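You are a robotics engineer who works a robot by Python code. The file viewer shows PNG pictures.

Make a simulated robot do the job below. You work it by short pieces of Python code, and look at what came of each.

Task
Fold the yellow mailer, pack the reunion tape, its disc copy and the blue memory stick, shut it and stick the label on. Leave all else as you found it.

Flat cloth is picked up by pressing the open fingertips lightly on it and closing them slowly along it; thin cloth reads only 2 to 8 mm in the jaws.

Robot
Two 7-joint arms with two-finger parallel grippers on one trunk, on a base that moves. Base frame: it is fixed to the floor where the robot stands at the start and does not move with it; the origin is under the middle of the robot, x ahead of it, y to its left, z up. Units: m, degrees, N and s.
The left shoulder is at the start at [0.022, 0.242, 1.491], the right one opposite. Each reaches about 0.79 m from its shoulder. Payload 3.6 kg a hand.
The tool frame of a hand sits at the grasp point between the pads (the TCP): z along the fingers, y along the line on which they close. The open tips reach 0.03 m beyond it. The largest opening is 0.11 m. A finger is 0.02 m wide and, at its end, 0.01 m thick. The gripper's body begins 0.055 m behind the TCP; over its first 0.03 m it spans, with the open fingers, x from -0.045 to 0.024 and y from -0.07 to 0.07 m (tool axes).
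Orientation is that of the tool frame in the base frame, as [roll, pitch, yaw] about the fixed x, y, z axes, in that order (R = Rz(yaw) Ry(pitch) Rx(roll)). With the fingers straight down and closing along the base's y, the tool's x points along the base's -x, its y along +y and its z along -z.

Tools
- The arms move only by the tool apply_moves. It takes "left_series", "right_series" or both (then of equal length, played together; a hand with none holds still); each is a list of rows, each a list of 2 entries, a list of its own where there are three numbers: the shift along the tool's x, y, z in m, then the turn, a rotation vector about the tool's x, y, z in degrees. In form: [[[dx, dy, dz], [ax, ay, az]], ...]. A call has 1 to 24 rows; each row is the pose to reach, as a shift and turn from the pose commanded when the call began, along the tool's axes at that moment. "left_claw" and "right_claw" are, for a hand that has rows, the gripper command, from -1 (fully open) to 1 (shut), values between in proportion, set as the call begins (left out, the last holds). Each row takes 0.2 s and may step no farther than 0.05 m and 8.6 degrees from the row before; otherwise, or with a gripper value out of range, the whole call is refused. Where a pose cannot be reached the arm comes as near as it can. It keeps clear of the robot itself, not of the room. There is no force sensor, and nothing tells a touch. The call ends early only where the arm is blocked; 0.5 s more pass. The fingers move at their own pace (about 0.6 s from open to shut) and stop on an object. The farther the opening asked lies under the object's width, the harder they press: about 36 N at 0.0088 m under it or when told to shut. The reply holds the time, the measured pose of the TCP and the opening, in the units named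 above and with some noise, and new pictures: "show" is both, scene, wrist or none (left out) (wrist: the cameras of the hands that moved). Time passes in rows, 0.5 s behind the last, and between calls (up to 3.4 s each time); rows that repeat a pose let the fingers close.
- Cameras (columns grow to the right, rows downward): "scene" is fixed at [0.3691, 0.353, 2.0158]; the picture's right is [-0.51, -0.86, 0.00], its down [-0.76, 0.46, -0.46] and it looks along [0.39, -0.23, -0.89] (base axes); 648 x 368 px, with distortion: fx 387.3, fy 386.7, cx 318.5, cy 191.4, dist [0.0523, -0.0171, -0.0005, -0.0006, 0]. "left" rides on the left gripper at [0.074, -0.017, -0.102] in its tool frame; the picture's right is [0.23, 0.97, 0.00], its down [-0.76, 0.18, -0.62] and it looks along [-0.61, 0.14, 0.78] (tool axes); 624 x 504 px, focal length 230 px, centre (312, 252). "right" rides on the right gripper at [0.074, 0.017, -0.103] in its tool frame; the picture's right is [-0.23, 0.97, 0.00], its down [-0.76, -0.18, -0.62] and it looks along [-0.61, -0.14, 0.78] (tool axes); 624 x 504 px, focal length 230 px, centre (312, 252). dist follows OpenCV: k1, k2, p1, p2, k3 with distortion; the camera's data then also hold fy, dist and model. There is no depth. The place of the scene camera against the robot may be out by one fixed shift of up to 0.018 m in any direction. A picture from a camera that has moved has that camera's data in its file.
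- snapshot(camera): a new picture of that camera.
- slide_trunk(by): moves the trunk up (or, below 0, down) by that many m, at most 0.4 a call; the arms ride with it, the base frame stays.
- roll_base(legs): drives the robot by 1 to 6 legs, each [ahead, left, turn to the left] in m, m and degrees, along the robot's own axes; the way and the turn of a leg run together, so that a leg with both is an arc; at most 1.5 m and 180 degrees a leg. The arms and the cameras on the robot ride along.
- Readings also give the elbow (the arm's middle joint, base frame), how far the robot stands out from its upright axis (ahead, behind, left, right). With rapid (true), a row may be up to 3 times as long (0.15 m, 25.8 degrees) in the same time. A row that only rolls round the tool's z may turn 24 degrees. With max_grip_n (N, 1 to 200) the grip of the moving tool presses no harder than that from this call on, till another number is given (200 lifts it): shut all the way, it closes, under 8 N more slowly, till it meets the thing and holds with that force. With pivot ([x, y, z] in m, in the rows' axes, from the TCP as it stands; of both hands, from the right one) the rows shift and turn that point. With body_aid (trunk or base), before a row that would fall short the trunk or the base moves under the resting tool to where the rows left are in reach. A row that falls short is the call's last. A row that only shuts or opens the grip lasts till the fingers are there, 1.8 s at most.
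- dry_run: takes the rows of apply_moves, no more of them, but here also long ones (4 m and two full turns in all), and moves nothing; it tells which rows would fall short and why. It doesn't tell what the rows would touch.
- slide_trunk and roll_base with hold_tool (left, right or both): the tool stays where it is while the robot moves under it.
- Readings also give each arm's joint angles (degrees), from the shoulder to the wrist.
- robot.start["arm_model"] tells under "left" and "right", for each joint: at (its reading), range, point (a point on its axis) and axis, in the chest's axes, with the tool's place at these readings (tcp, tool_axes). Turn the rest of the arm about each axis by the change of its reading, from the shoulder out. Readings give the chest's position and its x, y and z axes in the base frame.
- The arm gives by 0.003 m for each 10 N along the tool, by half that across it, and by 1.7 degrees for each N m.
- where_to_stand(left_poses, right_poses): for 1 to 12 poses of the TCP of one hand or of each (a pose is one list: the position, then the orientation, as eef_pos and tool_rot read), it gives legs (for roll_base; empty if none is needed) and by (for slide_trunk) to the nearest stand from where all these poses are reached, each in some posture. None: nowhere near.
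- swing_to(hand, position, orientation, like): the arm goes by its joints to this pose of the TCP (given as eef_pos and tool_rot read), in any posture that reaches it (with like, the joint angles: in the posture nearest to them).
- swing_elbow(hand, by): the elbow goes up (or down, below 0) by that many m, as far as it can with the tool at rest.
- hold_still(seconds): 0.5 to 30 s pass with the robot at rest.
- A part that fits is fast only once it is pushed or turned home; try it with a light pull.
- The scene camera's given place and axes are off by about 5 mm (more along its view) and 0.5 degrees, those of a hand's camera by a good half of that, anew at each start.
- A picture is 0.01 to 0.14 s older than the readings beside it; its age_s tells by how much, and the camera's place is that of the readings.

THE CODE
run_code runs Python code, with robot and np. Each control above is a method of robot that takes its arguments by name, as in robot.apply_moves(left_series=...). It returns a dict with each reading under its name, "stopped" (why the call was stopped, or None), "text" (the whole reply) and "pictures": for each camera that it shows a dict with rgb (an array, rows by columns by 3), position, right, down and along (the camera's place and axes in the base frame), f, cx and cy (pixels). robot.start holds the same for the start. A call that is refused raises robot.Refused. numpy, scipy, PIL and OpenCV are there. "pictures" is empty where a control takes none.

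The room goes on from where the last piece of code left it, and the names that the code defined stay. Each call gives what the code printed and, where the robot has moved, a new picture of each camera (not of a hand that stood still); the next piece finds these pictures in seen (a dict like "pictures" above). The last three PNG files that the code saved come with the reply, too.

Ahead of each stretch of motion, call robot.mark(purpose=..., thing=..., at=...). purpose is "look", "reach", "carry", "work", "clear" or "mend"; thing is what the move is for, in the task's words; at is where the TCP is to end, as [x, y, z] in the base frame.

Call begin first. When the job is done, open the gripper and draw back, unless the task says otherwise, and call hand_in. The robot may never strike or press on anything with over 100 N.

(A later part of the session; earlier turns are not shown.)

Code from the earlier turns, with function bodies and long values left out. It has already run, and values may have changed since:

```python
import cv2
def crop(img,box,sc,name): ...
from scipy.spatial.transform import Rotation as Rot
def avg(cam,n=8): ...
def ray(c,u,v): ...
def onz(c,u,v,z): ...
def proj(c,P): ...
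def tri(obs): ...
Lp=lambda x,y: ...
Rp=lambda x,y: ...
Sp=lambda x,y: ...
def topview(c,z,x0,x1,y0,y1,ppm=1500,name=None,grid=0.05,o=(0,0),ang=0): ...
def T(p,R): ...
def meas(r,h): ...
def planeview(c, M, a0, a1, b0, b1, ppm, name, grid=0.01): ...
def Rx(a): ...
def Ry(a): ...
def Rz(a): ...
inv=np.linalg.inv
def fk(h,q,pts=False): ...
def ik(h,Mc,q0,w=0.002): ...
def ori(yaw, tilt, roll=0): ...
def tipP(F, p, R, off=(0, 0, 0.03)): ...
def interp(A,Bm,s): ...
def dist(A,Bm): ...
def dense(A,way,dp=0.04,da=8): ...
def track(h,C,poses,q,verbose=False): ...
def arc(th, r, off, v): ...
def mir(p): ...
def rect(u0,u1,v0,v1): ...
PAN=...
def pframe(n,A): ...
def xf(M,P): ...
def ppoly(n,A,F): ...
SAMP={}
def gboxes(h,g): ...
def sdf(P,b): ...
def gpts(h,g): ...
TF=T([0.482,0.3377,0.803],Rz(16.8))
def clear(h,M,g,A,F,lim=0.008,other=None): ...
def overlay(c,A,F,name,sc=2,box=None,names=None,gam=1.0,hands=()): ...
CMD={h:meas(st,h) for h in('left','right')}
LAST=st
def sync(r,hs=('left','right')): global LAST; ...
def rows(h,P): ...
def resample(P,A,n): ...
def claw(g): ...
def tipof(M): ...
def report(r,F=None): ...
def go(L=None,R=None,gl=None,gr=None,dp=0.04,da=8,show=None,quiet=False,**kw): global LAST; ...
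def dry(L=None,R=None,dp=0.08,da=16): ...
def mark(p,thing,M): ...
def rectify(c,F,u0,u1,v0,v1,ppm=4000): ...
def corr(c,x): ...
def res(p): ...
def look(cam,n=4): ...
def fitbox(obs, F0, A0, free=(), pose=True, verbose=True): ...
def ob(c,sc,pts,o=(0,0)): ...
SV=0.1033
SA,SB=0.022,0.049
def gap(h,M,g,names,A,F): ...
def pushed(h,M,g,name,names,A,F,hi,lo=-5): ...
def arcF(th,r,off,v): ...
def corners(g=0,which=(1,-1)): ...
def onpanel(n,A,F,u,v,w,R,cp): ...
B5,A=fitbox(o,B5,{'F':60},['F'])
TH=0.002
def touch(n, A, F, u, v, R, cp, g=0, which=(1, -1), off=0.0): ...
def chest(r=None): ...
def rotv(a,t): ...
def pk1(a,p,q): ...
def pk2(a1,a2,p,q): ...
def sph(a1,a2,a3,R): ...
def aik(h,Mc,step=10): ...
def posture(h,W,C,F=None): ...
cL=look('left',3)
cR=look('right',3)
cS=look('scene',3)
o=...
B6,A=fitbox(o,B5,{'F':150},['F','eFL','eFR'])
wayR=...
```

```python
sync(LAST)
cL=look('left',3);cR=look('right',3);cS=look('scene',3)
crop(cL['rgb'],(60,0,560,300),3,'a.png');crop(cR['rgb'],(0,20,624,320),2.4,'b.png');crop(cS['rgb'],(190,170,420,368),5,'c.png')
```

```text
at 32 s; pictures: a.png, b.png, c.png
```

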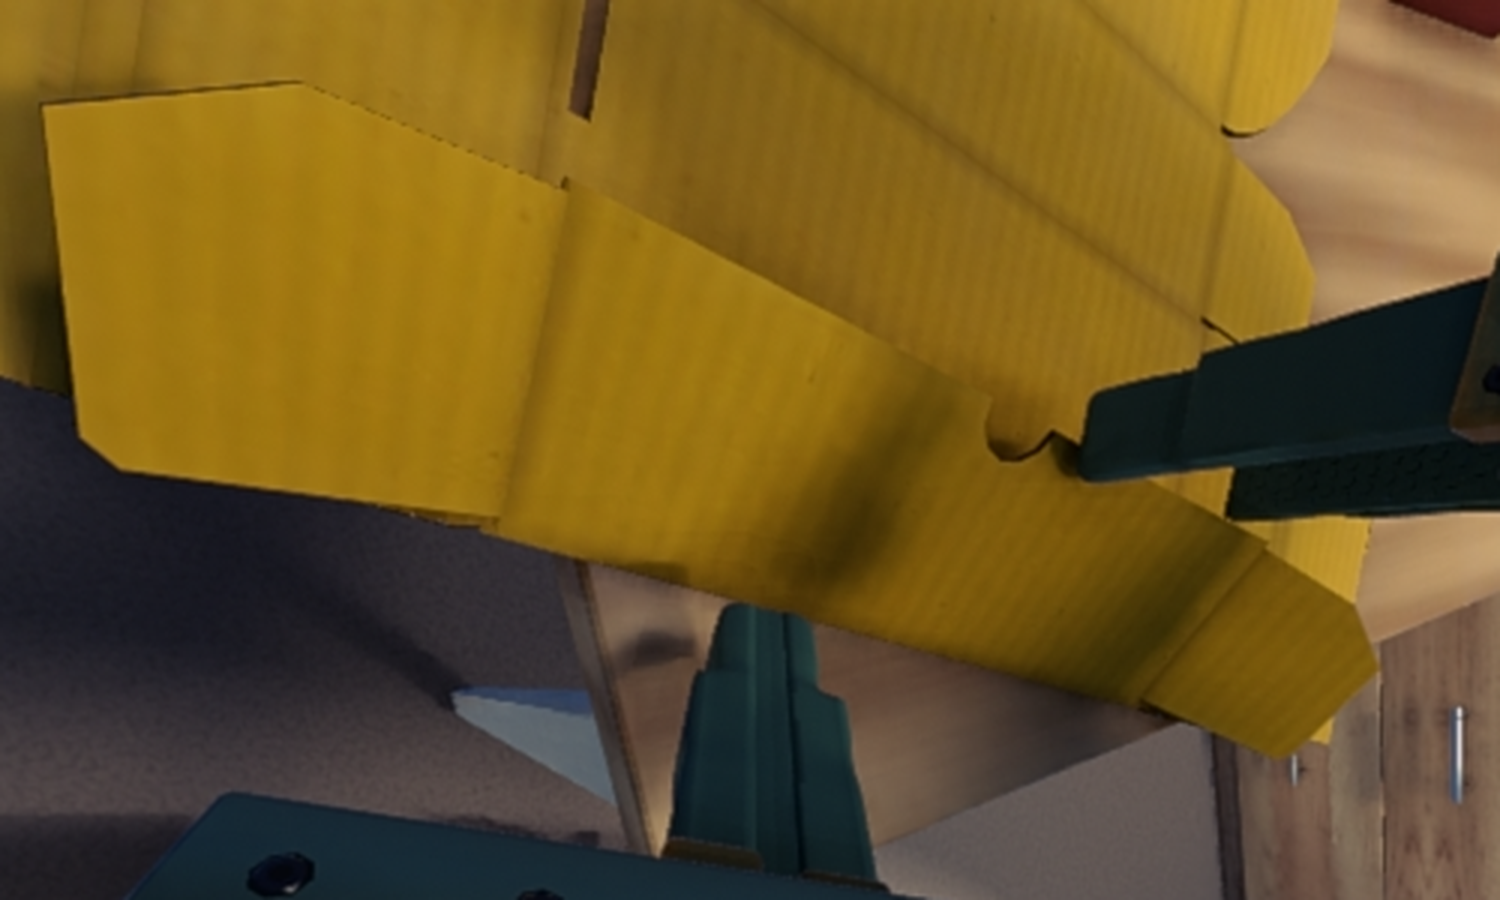

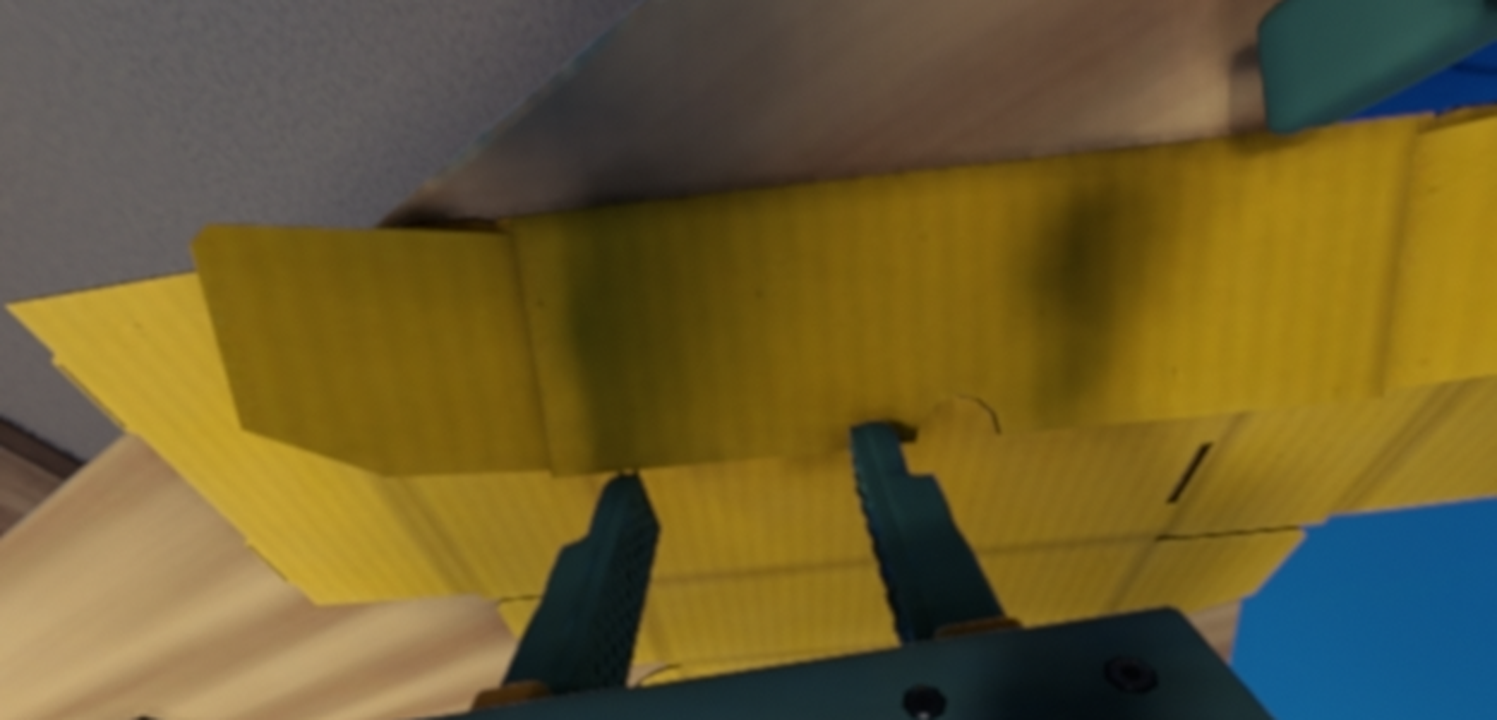

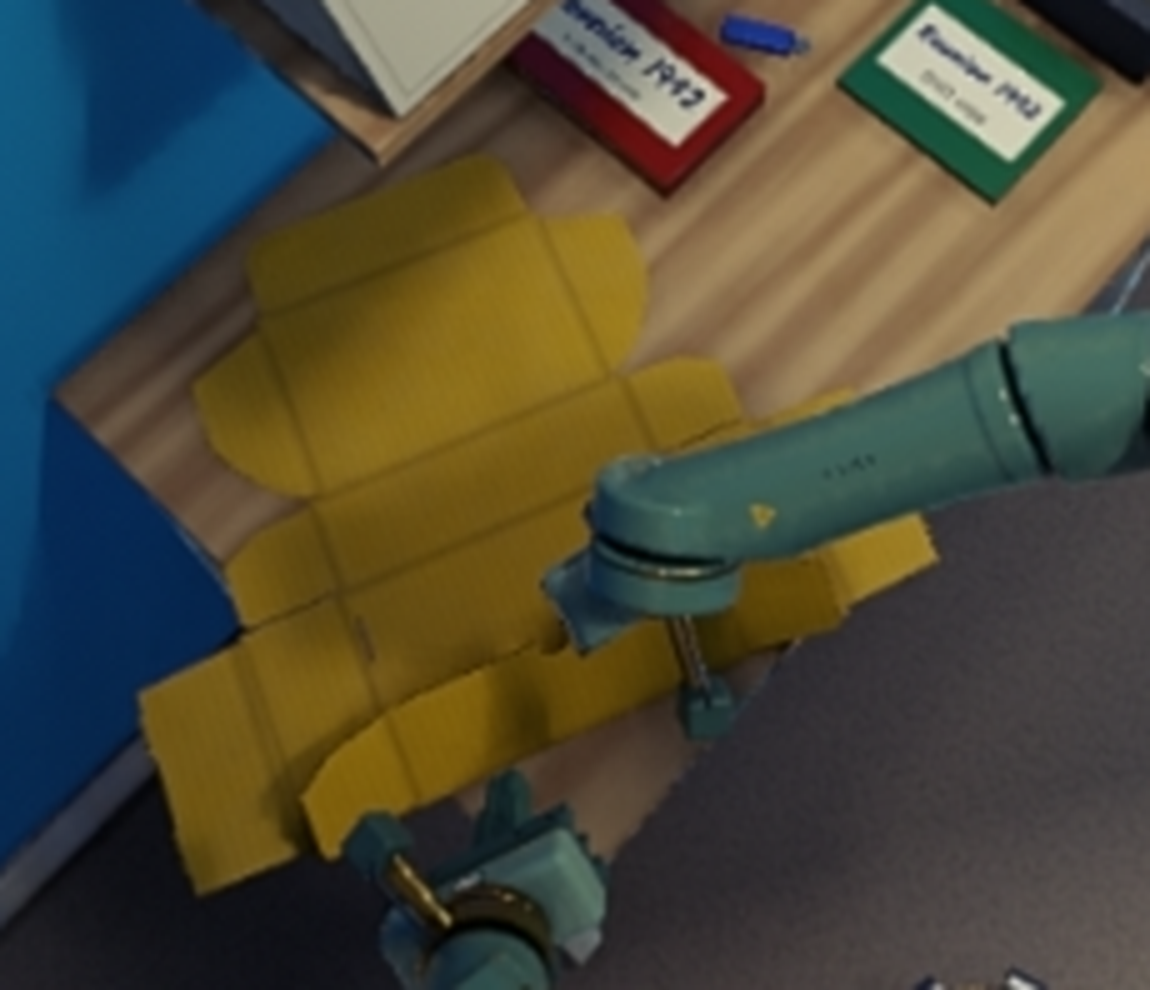

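```python
o=ob(cL,3,[(579,116,'base',SA,SV),(991,401,'F',-.130,.010),(1053,432,'F',-.130,-.010),(567,179,'F',-.130,.107),(1267,545,'F',-.130,-.107),(43,103,'eFL',-.111,.170),(300,82,'eFL',-.125,.148),(1224,130,'K',.13,-.1),(1203,319,'base',.068,-.108)],(60,0))+ob(cR,2.4,[(916,441,'F',-.130,-.010),(1001,433,'F',-.130,.010),(553,478,'F',-.130,-.107),(1384,398,'F',-.130,.107),(242,428,'eFR',-.111,-.170),(384,475,'eFR',-.125,-.148),(1207,444,'base',SA,SV),(1171,501,'base',SB,SV),(8,305,'iR',-.060,-.241),(317,605,'iR',.060,-.241)],(0,20))+ob(cS,5,[(192,390,'wL',.235,.152),(619,213,'wR',.235,-.152),(138,693,'iL',.060,.241),(198,896,'iL',-.060,.241)],(190,170))
B7,A=fitbox(o,B6@T([0.04,0,0],Rz(-4)),{'F':147,'eFL':-20,'eFR':-15},['F','eFL','eFR']);BOX=B7
def info(F): print('yaw %.1f'%np.degrees(np.arctan2(F[1,0],F[0,0])),'centre in table frame',xf(inv(TF),F[:3,3])[0])
info(B7)
for h in('left','right'): print(h,xf(inv(B7),tipof(meas(LAST,h))))
relR=inv(B7)@CMD['right'];print(Rot.from_matrix(relR[:3,:3]).as_euler('xyz',degrees=True))
Bg=TF@T([0.082,-0.100,0.0013],Rz(9));info(Bg)
print('edge in goal frame',xf(inv(Bg)@TF,[[0,0,0],[0.25,0,0],[0,-0.3,0]]))
hook=T(*[x for x in (tipP(np.eye(4),(-0.0015,0.086,0.016),ori(-90,28,180))[:3,3],ori(-90,28,180))])
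Fs=[interp(B7,Bg,s) for s in np.linspace(0,1,7)]
print(clear('left',B7@hook,0,A,B7,other=('right',CMD['right'],0.056)))
C=chest()
for F in (Fs[0],Fs[-1]): print(posture('left',F@hook,C));print(posture('right',F@relR,C))
dry(R=[F@relR for F in Fs[1:]])
wayL=[tipP(B7,(-0.075,0.085,0.05),ori(-48,38,155)),tipP(B7,(-0.03,0.088,0.07),ori(-70,32,168)),tipP(B7,(0.008,0.086,0.05),ori(-90,28,180)),tipP(B7,(0.004,0.086,0.016),ori(-90,28,180))]
for M in wayL: print(clear('left',M,0,A,B7,other=('right',CMD['right'],0.056)))
dry(L=wayL+[F@hook for F in Fs[1:]])
```

```text
shift [ 0.0004  0.0097 -1.8305] {'F': 145.4, 'eFL': -32.1, 'eFR': -19.6} res [-1.2  0.3 -2.6 -1.8 -3.4 -1.8 -2.5 -1.4 -2.1 -1.6 -0.   8.7 -8.9 -1.8 -1.8  2.2 -0.8  2.4  0.2  2.3 -3.5  2.7  0.5  1.2 -6.4  2.4  1.9 -0.2 -4.8  1.7 -1.3
  1.5 -1.4  2.1 -2.2  1.4 -3.  -0.7  1.5 -3.2  1.8 -0.7  0.6 -2.2 -0.1 -3.5]
yaw -7.9 centre in table frame [ 0.1232 -0.1115  0.0013]
left [[-0.0813  0.0542  0.02  ]]
right [[-0.0083 -0.0538  0.0336]]
[ 178.7       8.     -171.4833]
yaw 25.8 centre in table frame [ 0.082  -0.1     0.0013]
edge in goal frame [[-0.0653  0.1116 -0.0013]
 [ 0.1816  0.0725 -0.0013]
 [-0.1123 -0.1847 -0.0013]]
['F/tip+ 2', 'eFL/fin+ 3']
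d 0.57 | + elb z 1.07-1.22 best mg 42 [61, 19, -86, 51, -99, 67, -98] | - elb z 1.06-1.22 best mg 42 [61, 19, -86, 51, 118, -67, 119]
d 0.51 | + elb z 1.03-1.27 best mg 33 [77, 12, -114, 76, -128, 67, -122] | - elb z 1.03-1.27 best mg 38 [65, 15, -95, 76, 81, -81, 93]
d 0.45 | + elb z 1.00-1.26 best mg 30 [72, 33, -117, 96, -134, 33, 8] | - elb z 0.99-1.26 best mg 20 [79, 29, -127, 96, 58, -26, -147]
d 0.50 | + elb z 1.02-1.27 best mg 21 [83, 12, -123, 79, -115, 54, -151] | - elb z 1.02-1.27 best mg 41 [65, 18, -95, 79, 83, -77, 57]
6 rows: every row is in reach
[]
[]
[]
['F/fin+ 4', 'eFL/fin+ 7']
14 rows: left hand would fall short: row 13 (row 13: joint 3 at its end (1 is at the shoulder); short by 0.007 m and 2.0 degrees; another posture of the arm reaches the last pose; with body_aid the robot looks for a place from which the rows are in reach)
at 32 s; pictures: scene
```

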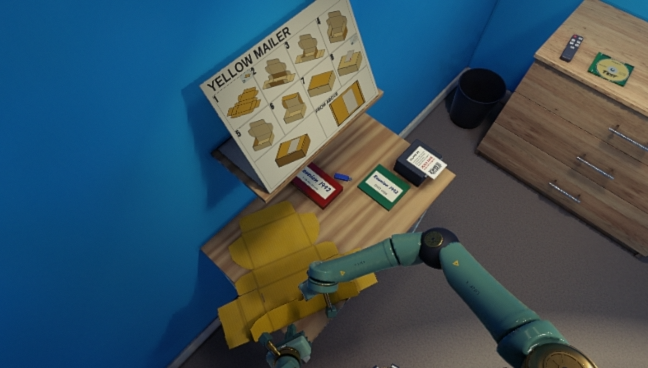

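```python
def setpoly(n,poly):
    PAN[n]=PAN[n][:3]+(poly,);P=np.array(poly);pts=[]
    for i in range(len(P)):
        k=max(2,int(np.linalg.norm(P[i]-P[i-1])/0.003));pts+=list(np.linspace(P[i-1],P[i],k))
    for u in np.arange(P[:,0].min(),P[:,0].max(),0.006):
        for v in np.arange(P[:,1].min(),P[:,1].max(),0.006):
            if cv2.pointPolygonTest(P.astype(np.float32),(float(u),float(v)),False)>0: pts.append(np.array([u,v]))
    SAMP[n]=np.c_[np.array(pts),np.full(len(pts),-0.001)]
setpoly('F',rect(-.1285,-.067,-.107,.107))
earB=[(0.0695,0.107),(0.1265,0.107),(0.1235,0.146),(0.110,0.170),(0.0735,0.170),(0.0695,0.165)];earF=[(-u,v) for u,v in earB]
setpoly('eKL',earB);setpoly('eKR',mir(earB));setpoly('eFL',earF);setpoly('eFR',mir(earF))
Rw=ori(-42,24,175)
def hookat(F,gp=0.0005):
    R=F[:3,:3].T@Rw
    for u in np.arange(0.02,-0.02,-0.0005):
        M=tipP(F,(u,0.082,0.015),R)
        if gap('left',M,0,['F','eFL'],A,F)<gp: return M
H=[hookat(F) for F in Fs]
for F,M in zip(Fs,H): print(xf(inv(F),tipof(M)),clear('left',M,0,A,F,other=('right',F@relR,0.056)))
R7=B7[:3,:3].T@Rw
wayL=[tipP(B7,(-0.078,0.066,0.055),ori(-33,35,158)),tipP(B7,(-0.03,0.078,0.068),R7),tipP(B7,(0.008,0.082,0.052),R7),tipP(B7,(0.010,0.082,0.015),R7)]
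for M in wayL: print(clear('left',M,0,A,B7,other=('right',CMD['right'],0.056)))
dry(L=wayL+H)
```

```text
[[0.006 0.082 0.015]] ['F/tip+ -0', 'HAND body/body 23']
[[0.006 0.082 0.015]] ['F/tip+ -0', 'HAND body/body 28']
[[0.005 0.082 0.015]] ['F/tip+ -0', 'HAND body/body 33']
[[0.005 0.082 0.015]] ['F/tip+ -0']
[[0.004 0.082 0.015]] ['F/tip+ -0']
[[0.0025 0.082  0.015 ]] ['F/tip+ -0']
[[0.002 0.082 0.015]] ['F/tip+ -0', 'HAND cam/body 34']
[]
['HAND body/body 28']
['HAND body/body 19']
['F/tip+ 3', 'HAND body/body 23']
13 rows: every row is in reach
at 32 s; pictures: scene
```

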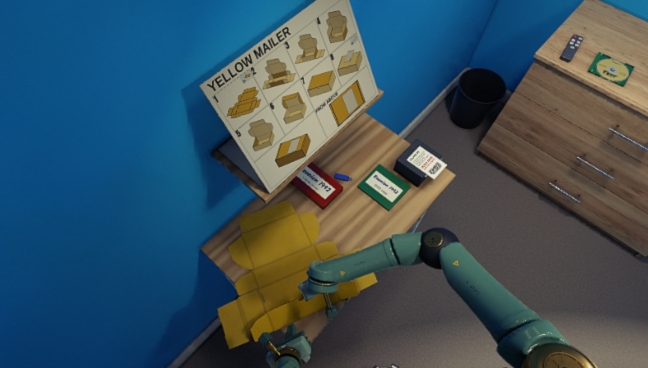

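```python
wayL=[tipP(B7,(-0.078,0.072,0.055),ori(-33,35,158)),tipP(B7,(-0.03,0.086,0.068),R7),tipP(B7,(0.009,0.089,0.052),R7),tipP(B7,(0.011,0.086,0.016),R7)]
mark('mend','yellow mailer',H[-1])
r=go(L=wayL,dp=0.035)
cL=look('left',3);cR=look('right',3)
overlay(cL,A,B7,'a.png',2);overlay(cR,A,B7,'b.png',2)
```

```text
left tip [0.0099 0.0842 0.0179] err mm [-1.1 -1.8  1.9] deg 0.2 w 0.0 q [  46.   22.  -67.   76.   64.  -66. -153.] elb t 0.46 z 1.09
right tip [-0.0084 -0.054   0.0335] err mm [-0.1 -0.2 -0.1] deg 0.4 w 0.0552 q [  74.   13. -108.   76. -133.   71. -124.] elb t -0.17 z 1.19
t 35.3 stopped None
at 35 s; pictures: scene, left, a.png, b.png
```

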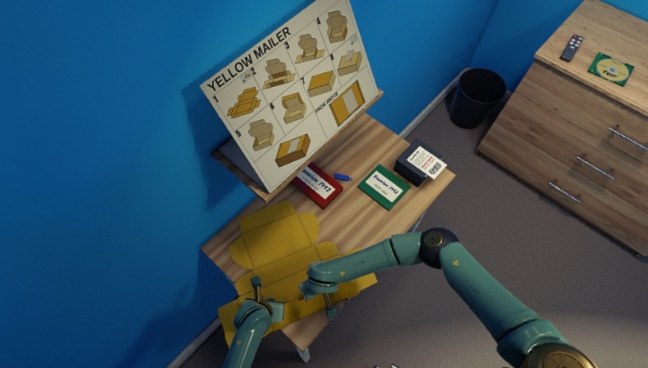

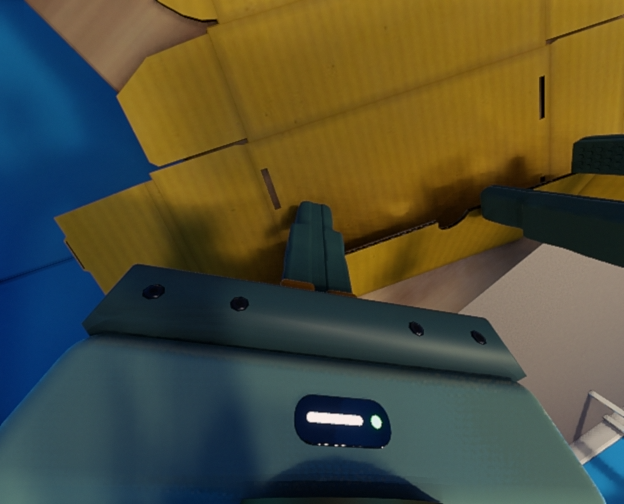

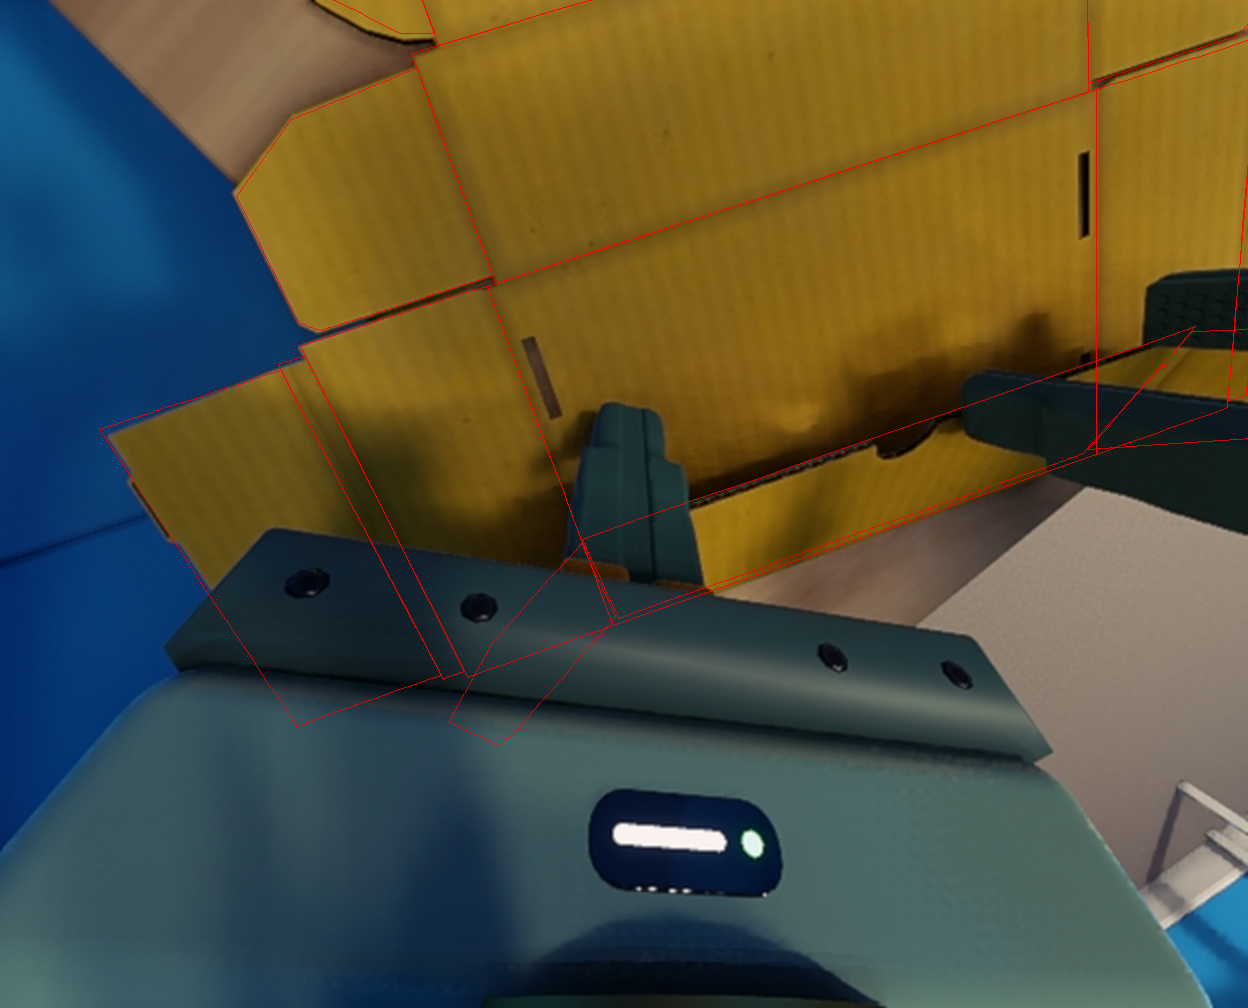

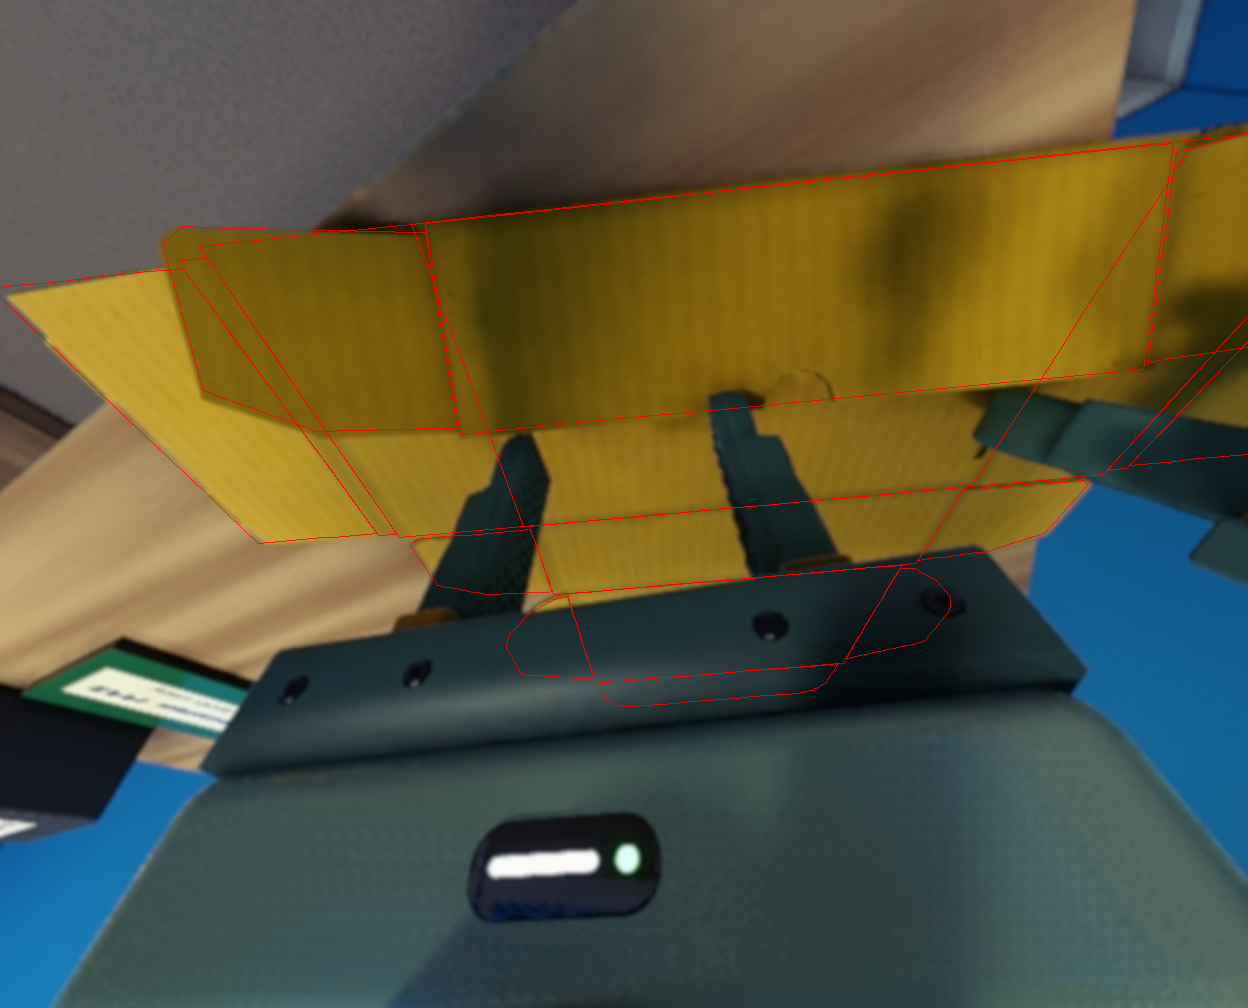

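```python
Fs=[interp(B7,Bg,s) for s in np.linspace(0,1,11)]
H=[hookat(F) for F in Fs]
mark('carry','yellow mailer',Fs[-1]@relR)
r=go(L=H,R=[F@relR for F in Fs],dp=0.04)
BOX=Bg
cL=look('left',3);cR=look('right',3)
overlay(cL,A,Bg,'a.png',2);overlay(cR,A,Bg,'b.png',2)
```

```text
left tip [-0.0867  0.0616  0.0161] err mm [-0.6 -0.9  1.1] deg 0.4 w 0.0 q [  36.   31.  -68.   99.   53.  -73. -136.] elb t 0.52 z 1.07
right tip [-0.0206 -0.0575  0.032 ] err mm [-1.3 -1.3 -1.6] deg 0.7 w 0.0551 q [  76.   15. -112.   79. -125.   63. -156.] elb t -0.17 z 1.20
t 37.9 stopped None
at 38 s; pictures: scene, right, left, a.png, b.png
```

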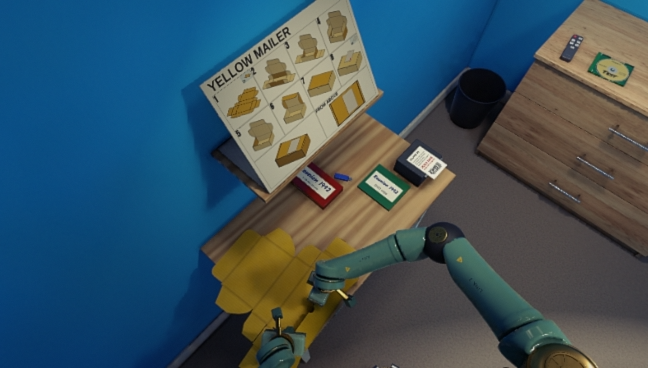

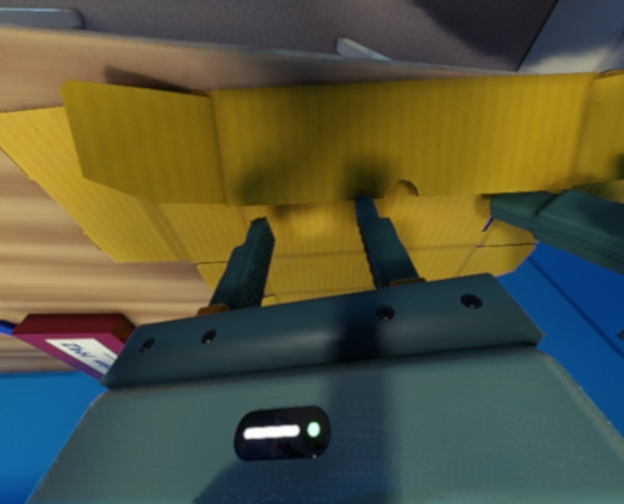

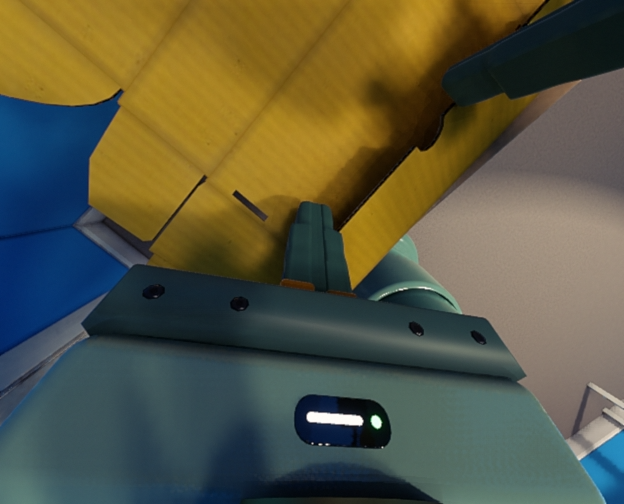

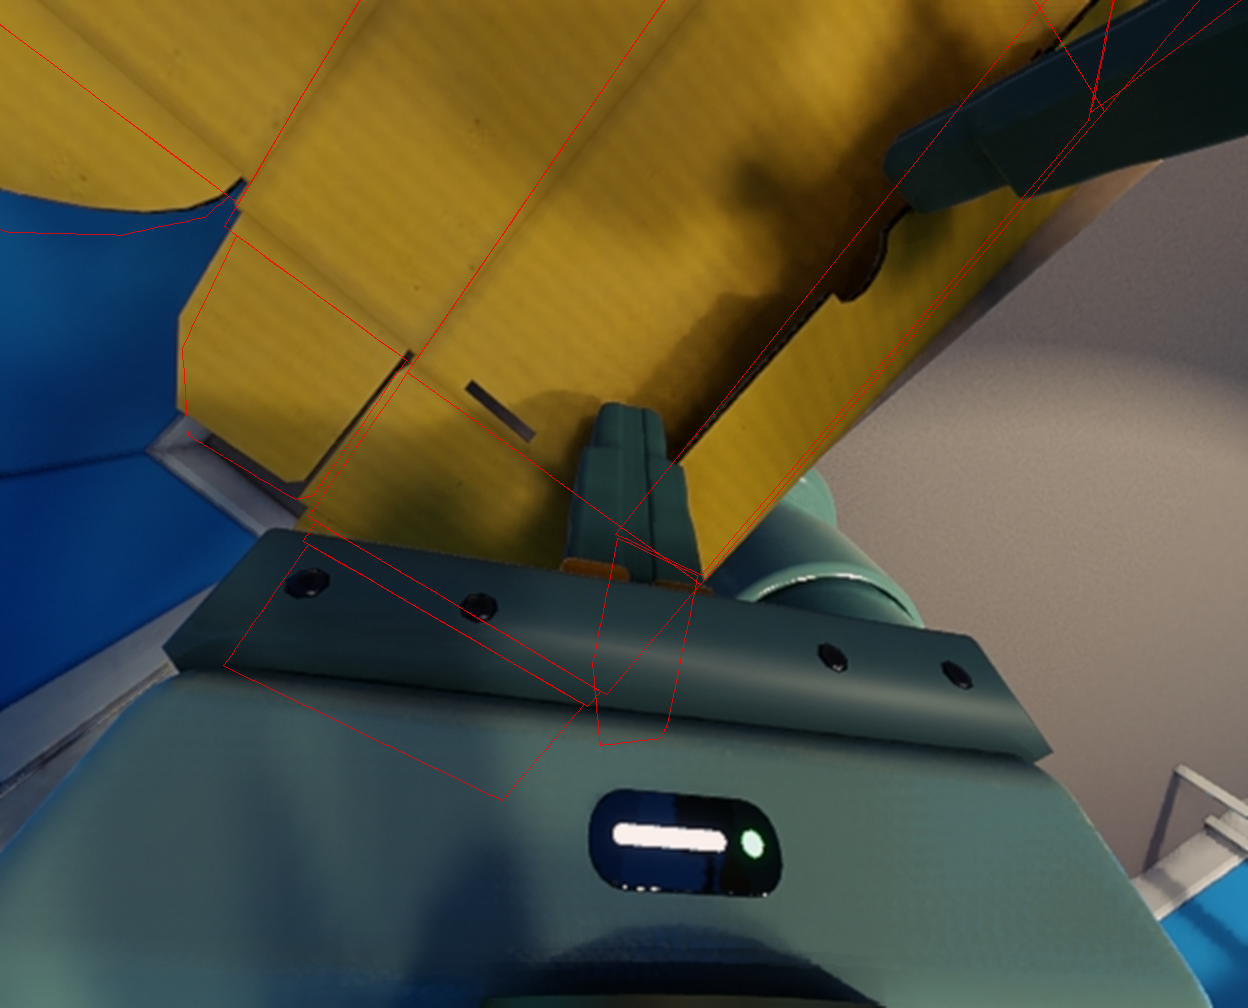

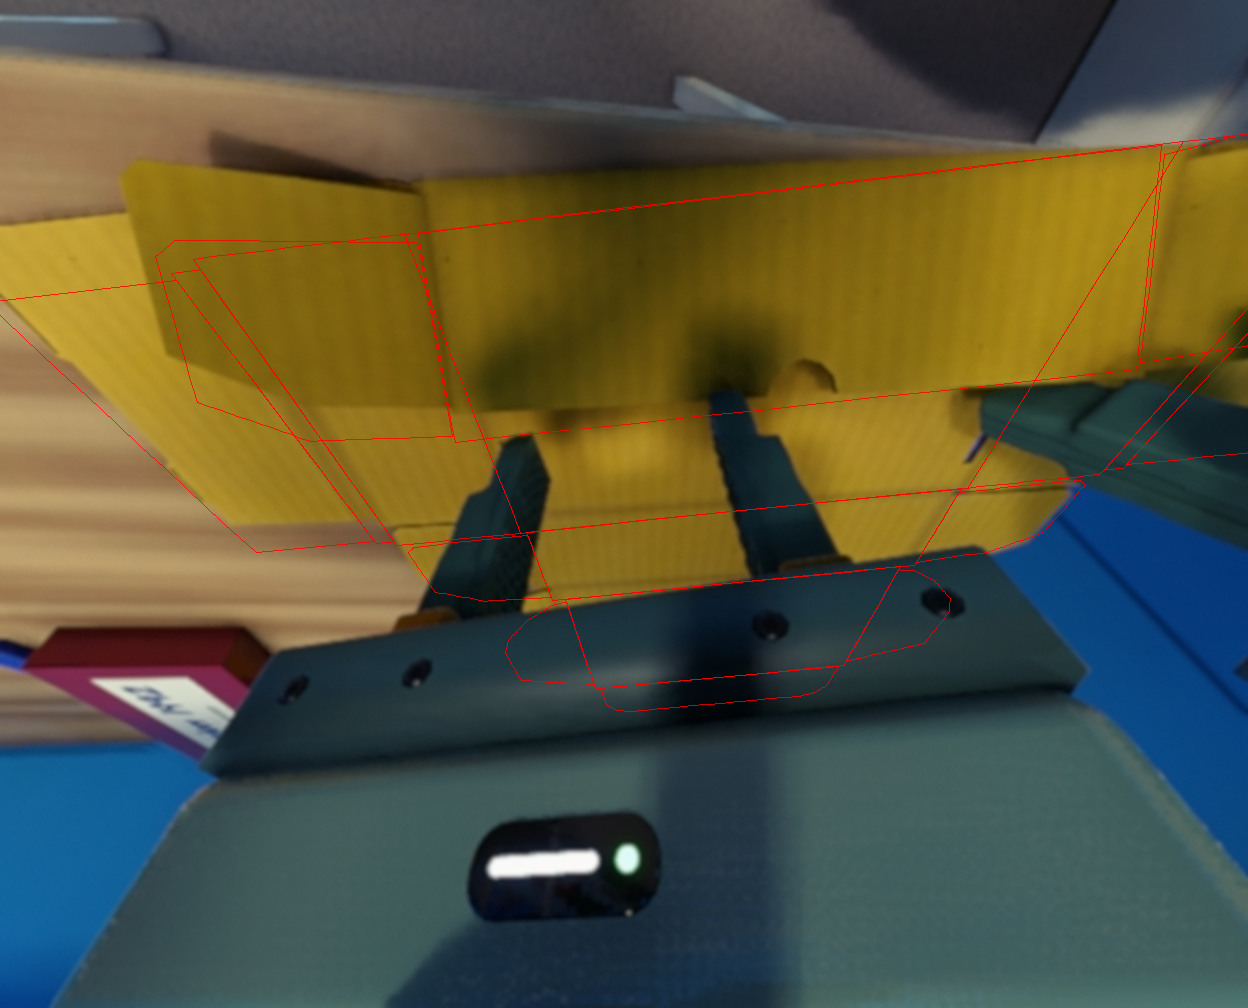

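```python
o=ob(cL,2,[(469,385,'base',SB,SV),(532,438,'base',SA,SV),(833,293,'F',-.1285,.010),(888,226,'F',-.1285,-.010),(410,352,'base',.068,.106),(243,180,'K',.131,.099)])+ob(cR,2,[(767,396,'F',-.1285,-.010),(836,392,'F',-.1285,.010),(452,412,'F',-.1285,-.107),(967,461,'base',SB,SV),(207,524,'iR',.060,-.241),(413,183,'base',-.068,-.109)])
B8,A=fitbox(o,Bg,A,['F']);BOX=B8;info(B8)
print('edge',xf(inv(B8)@TF,[[0,0,0],[0.25,0,0],[0,-0.3,0]]))
for h in('left','right'): print(h,xf(inv(B8),tipof(meas(LAST,h))),xf(inv(B8),tipof(CMD[h])))
R8=B8[:3,:3].T@Rw
holdL=tipP(B8,(0.012,0.072,0.000),R8)
relR=inv(B8)@CMD['right'];Rr=relR[:3,:3];pr=tipof(relR)
def edge(a): return xf(pframe('F',{'F':a}),[-.1285,0,-TH])[0]
wayR=[tipP(B8,pr+edge(a)-edge(A['F'])+[-0.002,0,0],Rr) for a in(132,116,100,86)]+[tipP(B8,(-0.05,-0.05,0.085),ori(6,12)),tipP(B8,(-0.03,-0.048,0.06),ori(1,15))]
for M,a in zip(wayR,(132,116,100,86,72,72)): print(xf(inv(B8),tipof(M)),clear('left',holdL,0,{**A,'F':a},B8,other=('right',M,0.056)))
holdR=tipP(B8,(-0.032,-0.048,-0.003),ori(0,15))
print(clear('right',holdR,0.056,{'F':80},B8,other=('left',holdL,0)))
dry(R=wayR+[holdR])
```

```text
shift [-0.0049  0.001  -3.5196] {'F': 144.0} res [-1.4 -1.1 -1.7 -1.4  0.3 -0.1 -1.8  5.5  1.8 -1.3  0.6 -1.1  0.4 -0.8 -1.6 -0.6 -2.6 -0.  -1.4  1.6  7.8  0.2 -2.8 -1.4]
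yaw 22.3 centre in table frame [ 0.077  -0.0998  0.0013]
edge [[-0.0671  0.1067 -0.0013]
 [ 0.1817  0.0828 -0.0013]
 [-0.0958 -0.1919 -0.0013]]
left [[0.0009 0.0808 0.0161]] [[0.0019 0.0813 0.015 ]]
right [[-0.0019 -0.0554  0.032 ]] [[-0.0001 -0.0549  0.0336]]
[[-0.0108 -0.0549  0.0431]] ['base/tip+ -3', 'eFL/body 8', 'table/tip- -3']
[[-0.025  -0.0549  0.0526]] ['base/tip+ -3', 'eFL/body 4', 'table/tip- -3']
[[-0.0414 -0.0549  0.0577]] ['base/tip+ -3', 'F/body 5', 'eFL/body 2', 'table/tip- -3']
[[-0.0563 -0.0549  0.0584]] ['base/tip+ -3', 'F/body 1', 'eFL/body 2', 'table/tip- -3']
[[-0.05  -0.05   0.085]] ['base/tip+ -3', 'F/body 3', 'eFL/body 6', 'table/tip- -3']
[[-0.03  -0.048  0.06 ]] ['base/tip+ -3', 'F/body 3', 'eFL/body 6', 'table/tip- -3']
['base/tip+ -4', 'table/tip+ -4', 'HAND body/body 28']
7 rows: every row is in reach
at 38 s; pictures: scene
```

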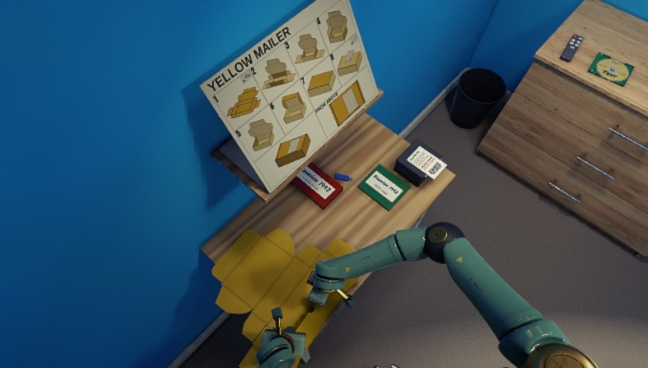

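```python
R8=B8[:3,:3].T@ori(-44,20,172)
holdL=tipP(B8,(0.030,0.074,-0.0005),R8)
for a in (116,100,86,72): print(clear('left',holdL,0,{**A,'F':a},B8))
mark('reach','yellow mailer base',holdL)
r=go(L=[tipP(B8,(0.026,0.076,0.013),R8),holdL],dp=0.03)
mark('clear','yellow mailer front wall',wayR[-1])
r=go(R=wayR,dp=0.03)
cL=look('left',3);cR=look('right',3)
overlay(cL,{'F':72},B8,'a.png',2);overlay(cR,{'F':72},B8,'b.png',2)
```

```text
['base/tip- -3', 'table/tip- -3']
['base/tip- -3', 'F/body 7', 'table/tip- -3']
['base/tip- -3', 'table/tip- -3']
['base/tip- -3', 'table/tip- -3']
left tip [0.028  0.0728 0.0022] err mm [-2.  -1.2  2.7] deg 0.5 w 0.0 q [  40.   26.  -69.   88.   60.  -74. -141.] elb t 0.49 z 1.08
right tip [-0.0019 -0.0554  0.0319] err mm [-1.8 -0.5 -1.7] deg 0.7 w 0.0552 q [  76.   15. -113.   79. -125.   63. -156.] elb t -0.17 z 1.20
t 38.8 stopped None
left tip [0.03   0.074  0.0017] err mm [-0.   0.   2.2] deg 0.4 w 0.0 q [  40.   26.  -69.   88.   60.  -73. -141.] elb t 0.49 z 1.08
right tip [-0.0302 -0.0491  0.0544] err mm [-0.2 -1.1 -5.6] deg 0.7 w 0.0554 q [  77.   20. -113.   96. -145.   69. -129.] elb t -0.20 z 1.21
t 40.9 stopped None
at 41 s; pictures: scene, right, left, a.png, b.png
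```

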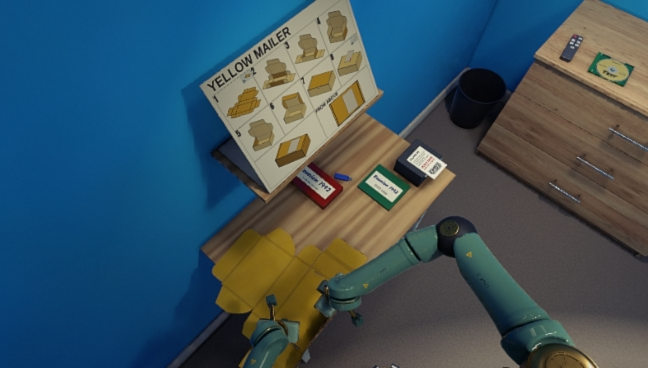

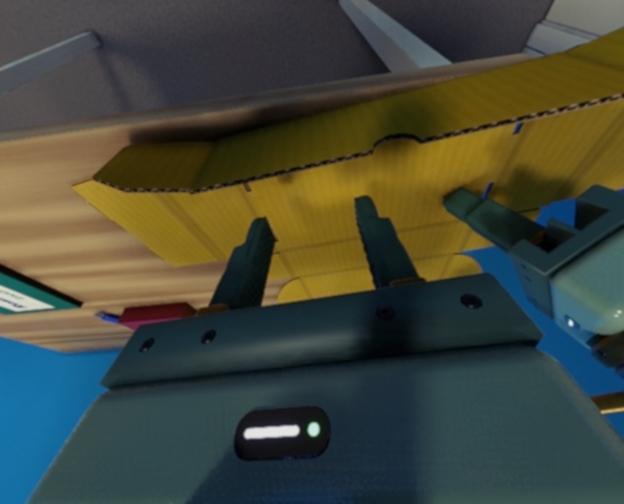

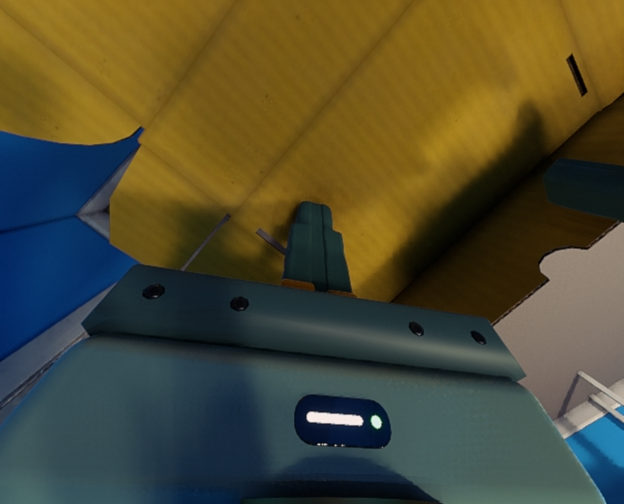

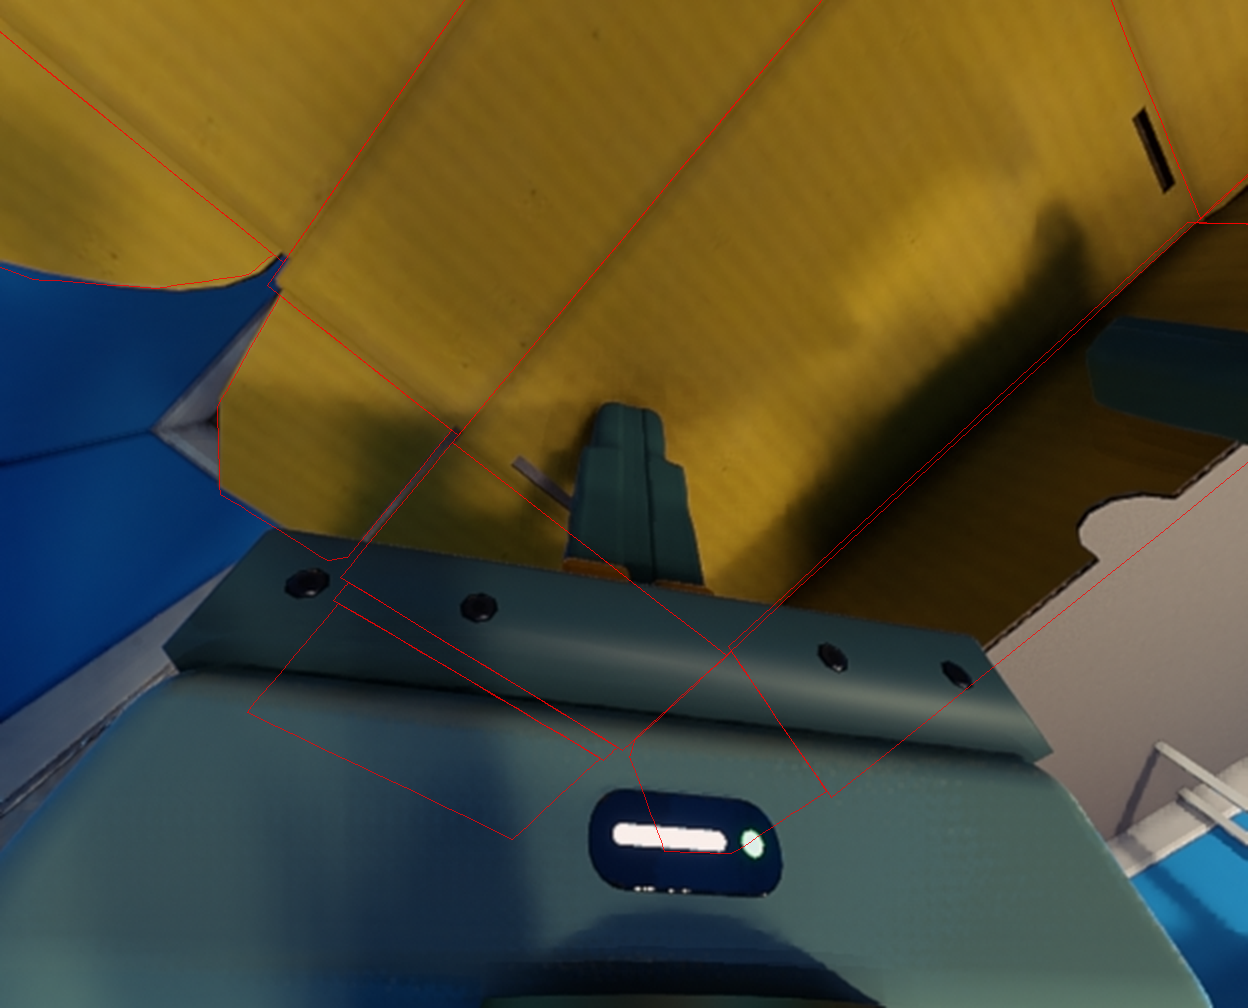

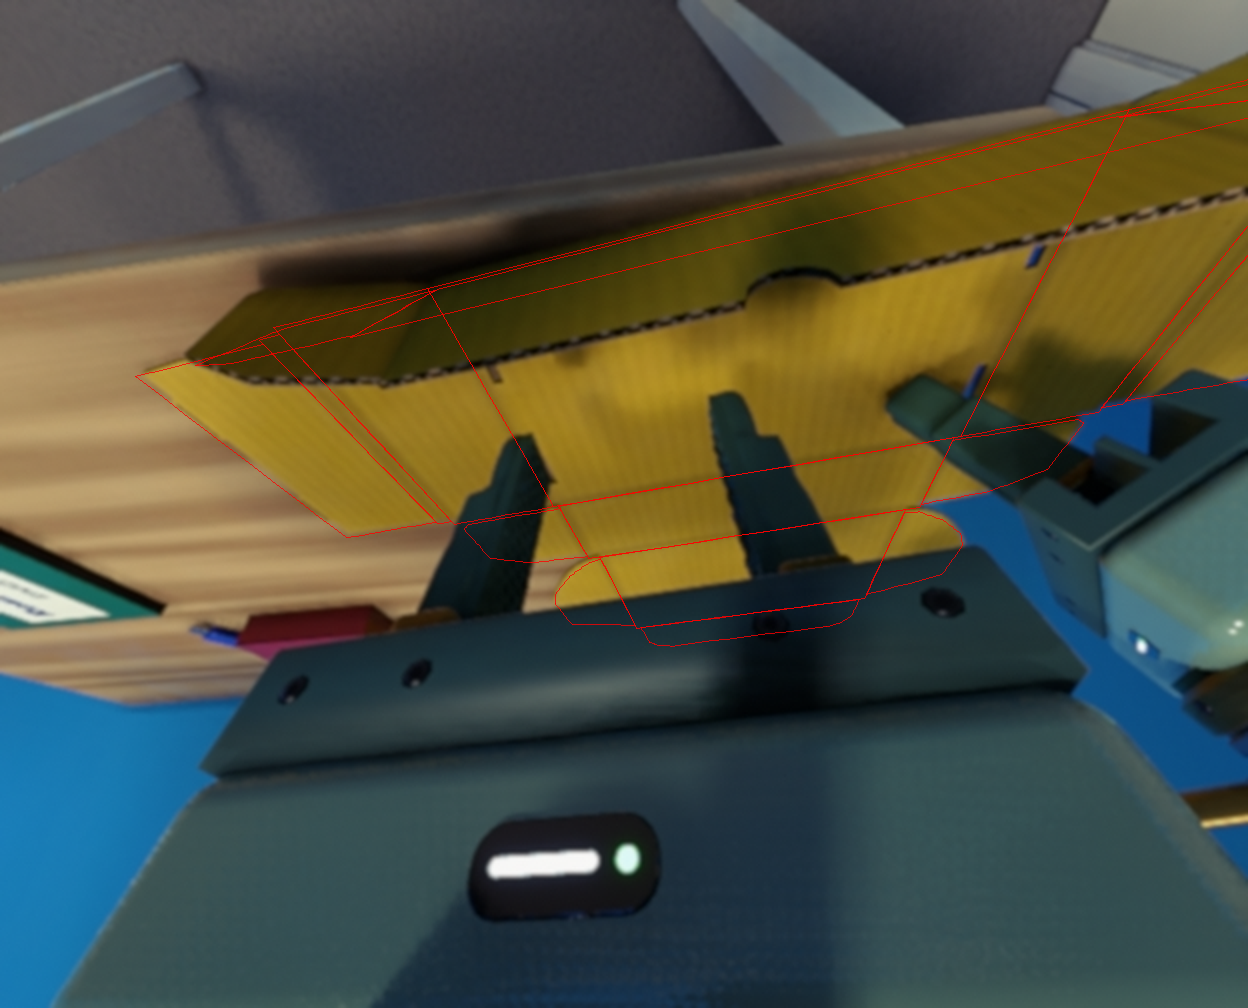

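```python
sync(LAST,('right',))
o=ob(cL,2,[(515,462,'base',SB,SV),(1138,113,'base',-SA,-SV),(1170,188,'base',-SB,-SV),(1096,560,'F',-.1285,.010),(1176,495,'F',-.1285,-.010),(458,429,'base',.068,.106),(283,255,'K',.131,.099)])+ob(cR,2,[(746,308,'F',-.1285,-.010),(845,286,'F',-.1285,.010),(384,386,'F',-.1285,-.107),(981,367,'base',SA,SV),(1032,266,'base',-SA,SV),(497,381,'base',-SA,-SV),(347,537,'iR',.060,-.241),(136,376,'iR',-.060,-.241),(188,357,'eFR',-.110,-.170)])
B8,A=fitbox(o,B8,{'F':90,'eFR':-15},['F','eFR']);BOX=B8;info(B8);A['eFL']=-20
C=chest()
def rodpose(th,r,v,yaw,tilt,roll=180,off=0.0125):
    t=np.radians(th);return tipP(B8,(0.067+r*np.cos(t)+off*np.sin(t),v,r*np.sin(t)-off*np.cos(t)),ori(yaw,tilt,roll))
for dz in (0,0.06,0.12):
    CC=C@T([0.15*dz,0,-dz],Ry(17*dz));print('down',dz)
    for a in [(0,0.09,0.105,-85,85),(45,0.085,0.085,-88,85),(90,0.083,0.085,-90,80),(120,0.06,0.08,-90,60),(145,0.052,0.07,-90,45)]:
        print(a,posture('left',rodpose(*a),CC))
```

```text
shift [-0.0006 -0.0008 -0.1013] {'F': 85.4, 'eFR': -10.8} res [-0.5  0.1 -1.5  1.7 -1.8  1.1 -1.7 -2.7 -7.6  2.   1.5  0.6  0.6  1.5 -0.2 -1.9 -6.1 -0.6 -2.4  0.1 -0.7  0.2 -2.5  1.5 -0.1  1.3 -1.9 -0.9  1.1  1.2 -1.3
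  1.1]
yaw 22.2 centre in table frame [ 0.0765 -0.1007  0.0013]
down 0
(0, 0.09, 0.105, -85, 85) d 0.66
(45, 0.085, 0.085, -88, 85) d 0.61
(90, 0.083, 0.085, -90, 80) d 0.54 | + elb z 1.01-1.18 best mg 49 [24, 28, -37, 65, -67, 61, -123] | - elb z 1.01-1.18 best mg 37 [18, 14, -9, 65, 122, -79, 103]
(120, 0.06, 0.08, -90, 60) d 0.49 | + elb z 1.00-1.23 best mg 61 [33, 39, -61, 83, -79, 35, -85] | - elb z 1.00-1.23 best mg 53 [27, 36, -49, 83, 111, -43, 118]
(145, 0.052, 0.07, -90, 45) d 0.47 | + elb z 1.00-1.21 best mg 55 [54, 40, -91, 89, -103, 26, -40] | - elb z 1.00-1.23 best mg 28 [12, 5, -9, 89, 72, -89, 142]
down 0.06
(0, 0.09, 0.105, -85, 85) d 0.61
(45, 0.085, 0.085, -88, 85) d 0.56 | + elb z 0.97-1.11 best mg 44 [31, 22, -29, 53, -72, 71, -128] | - elb z 0.97-1.11 best mg 33 [28, 14, -9, 53, 131, -81, 100]
(90, 0.083, 0.085, -90, 80) d 0.49 | + elb z 0.94-1.17 best mg 58 [30, 40, -48, 81, -54, 47, -114] | - elb z 0.94-1.17 best mg 41 [16, 18, -10, 81, 119, -75, 116]
(120, 0.06, 0.08, -90, 60) d 0.45 | + elb z 0.94-1.17 best mg 48 [19, 32, -30, 96, -114, 60, -74] | - elb z 0.94-1.21 best mg 44 [49, 49, -79, 96, 120, -24, 121]
(145, 0.052, 0.07, -90, 45) d 0.43 | + elb z 0.94-1.23 best mg 44 [45, 43, -69, 100, -120, 45, -38] | - elb z 0.94-1.23 best mg 18 [13, 2, -5, 100, 75, -104, 154]
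down 0.12
(0, 0.09, 0.105, -85, 85) d 0.57 | + elb z 0.91-1.04 best mg 43 [30, 20, -18, 51, -81, 75, -128] | - elb z 0.91-1.05 best mg 35 [29, 12, 0, 51, 126, -86, 101]
(45, 0.085, 0.085, -88, 85) d 0.52 | + elb z 0.90-1.10 best mg 56 [33, 34, -40, 71, -58, 57, -116] | - elb z 0.90-1.11 best mg 36 [24, 13, -3, 71, 122, -83, 116]
(90, 0.083, 0.085, -90, 80) d 0.45 | + elb z 0.88-1.15 best mg 50 [19, 29, -19, 94, -93, 63, -91] | - elb z 0.88-1.15 best mg 45 [17, 23, -11, 94, 117, -72, 127]
(120, 0.06, 0.08, -90, 60) d 0.41 | + elb z 0.88-1.16 best mg 38 [19, 31, -23, 106, -124, 71, -67] | - elb z 0.88-1.19 best mg 36 [74, 54, -102, 106, 128, -14, 122]
(145, 0.052, 0.07, -90, 45) d 0.39 | + elb z 0.89-1.18 best mg 34 [45, 45, -60, 110, -126, 57, -36] | - elb z 0.88-1.21 best mg 7 [16, -10, 4, 110, 79, -129, 165]
at 41 s; pictures: none, as the robot has not moved
```

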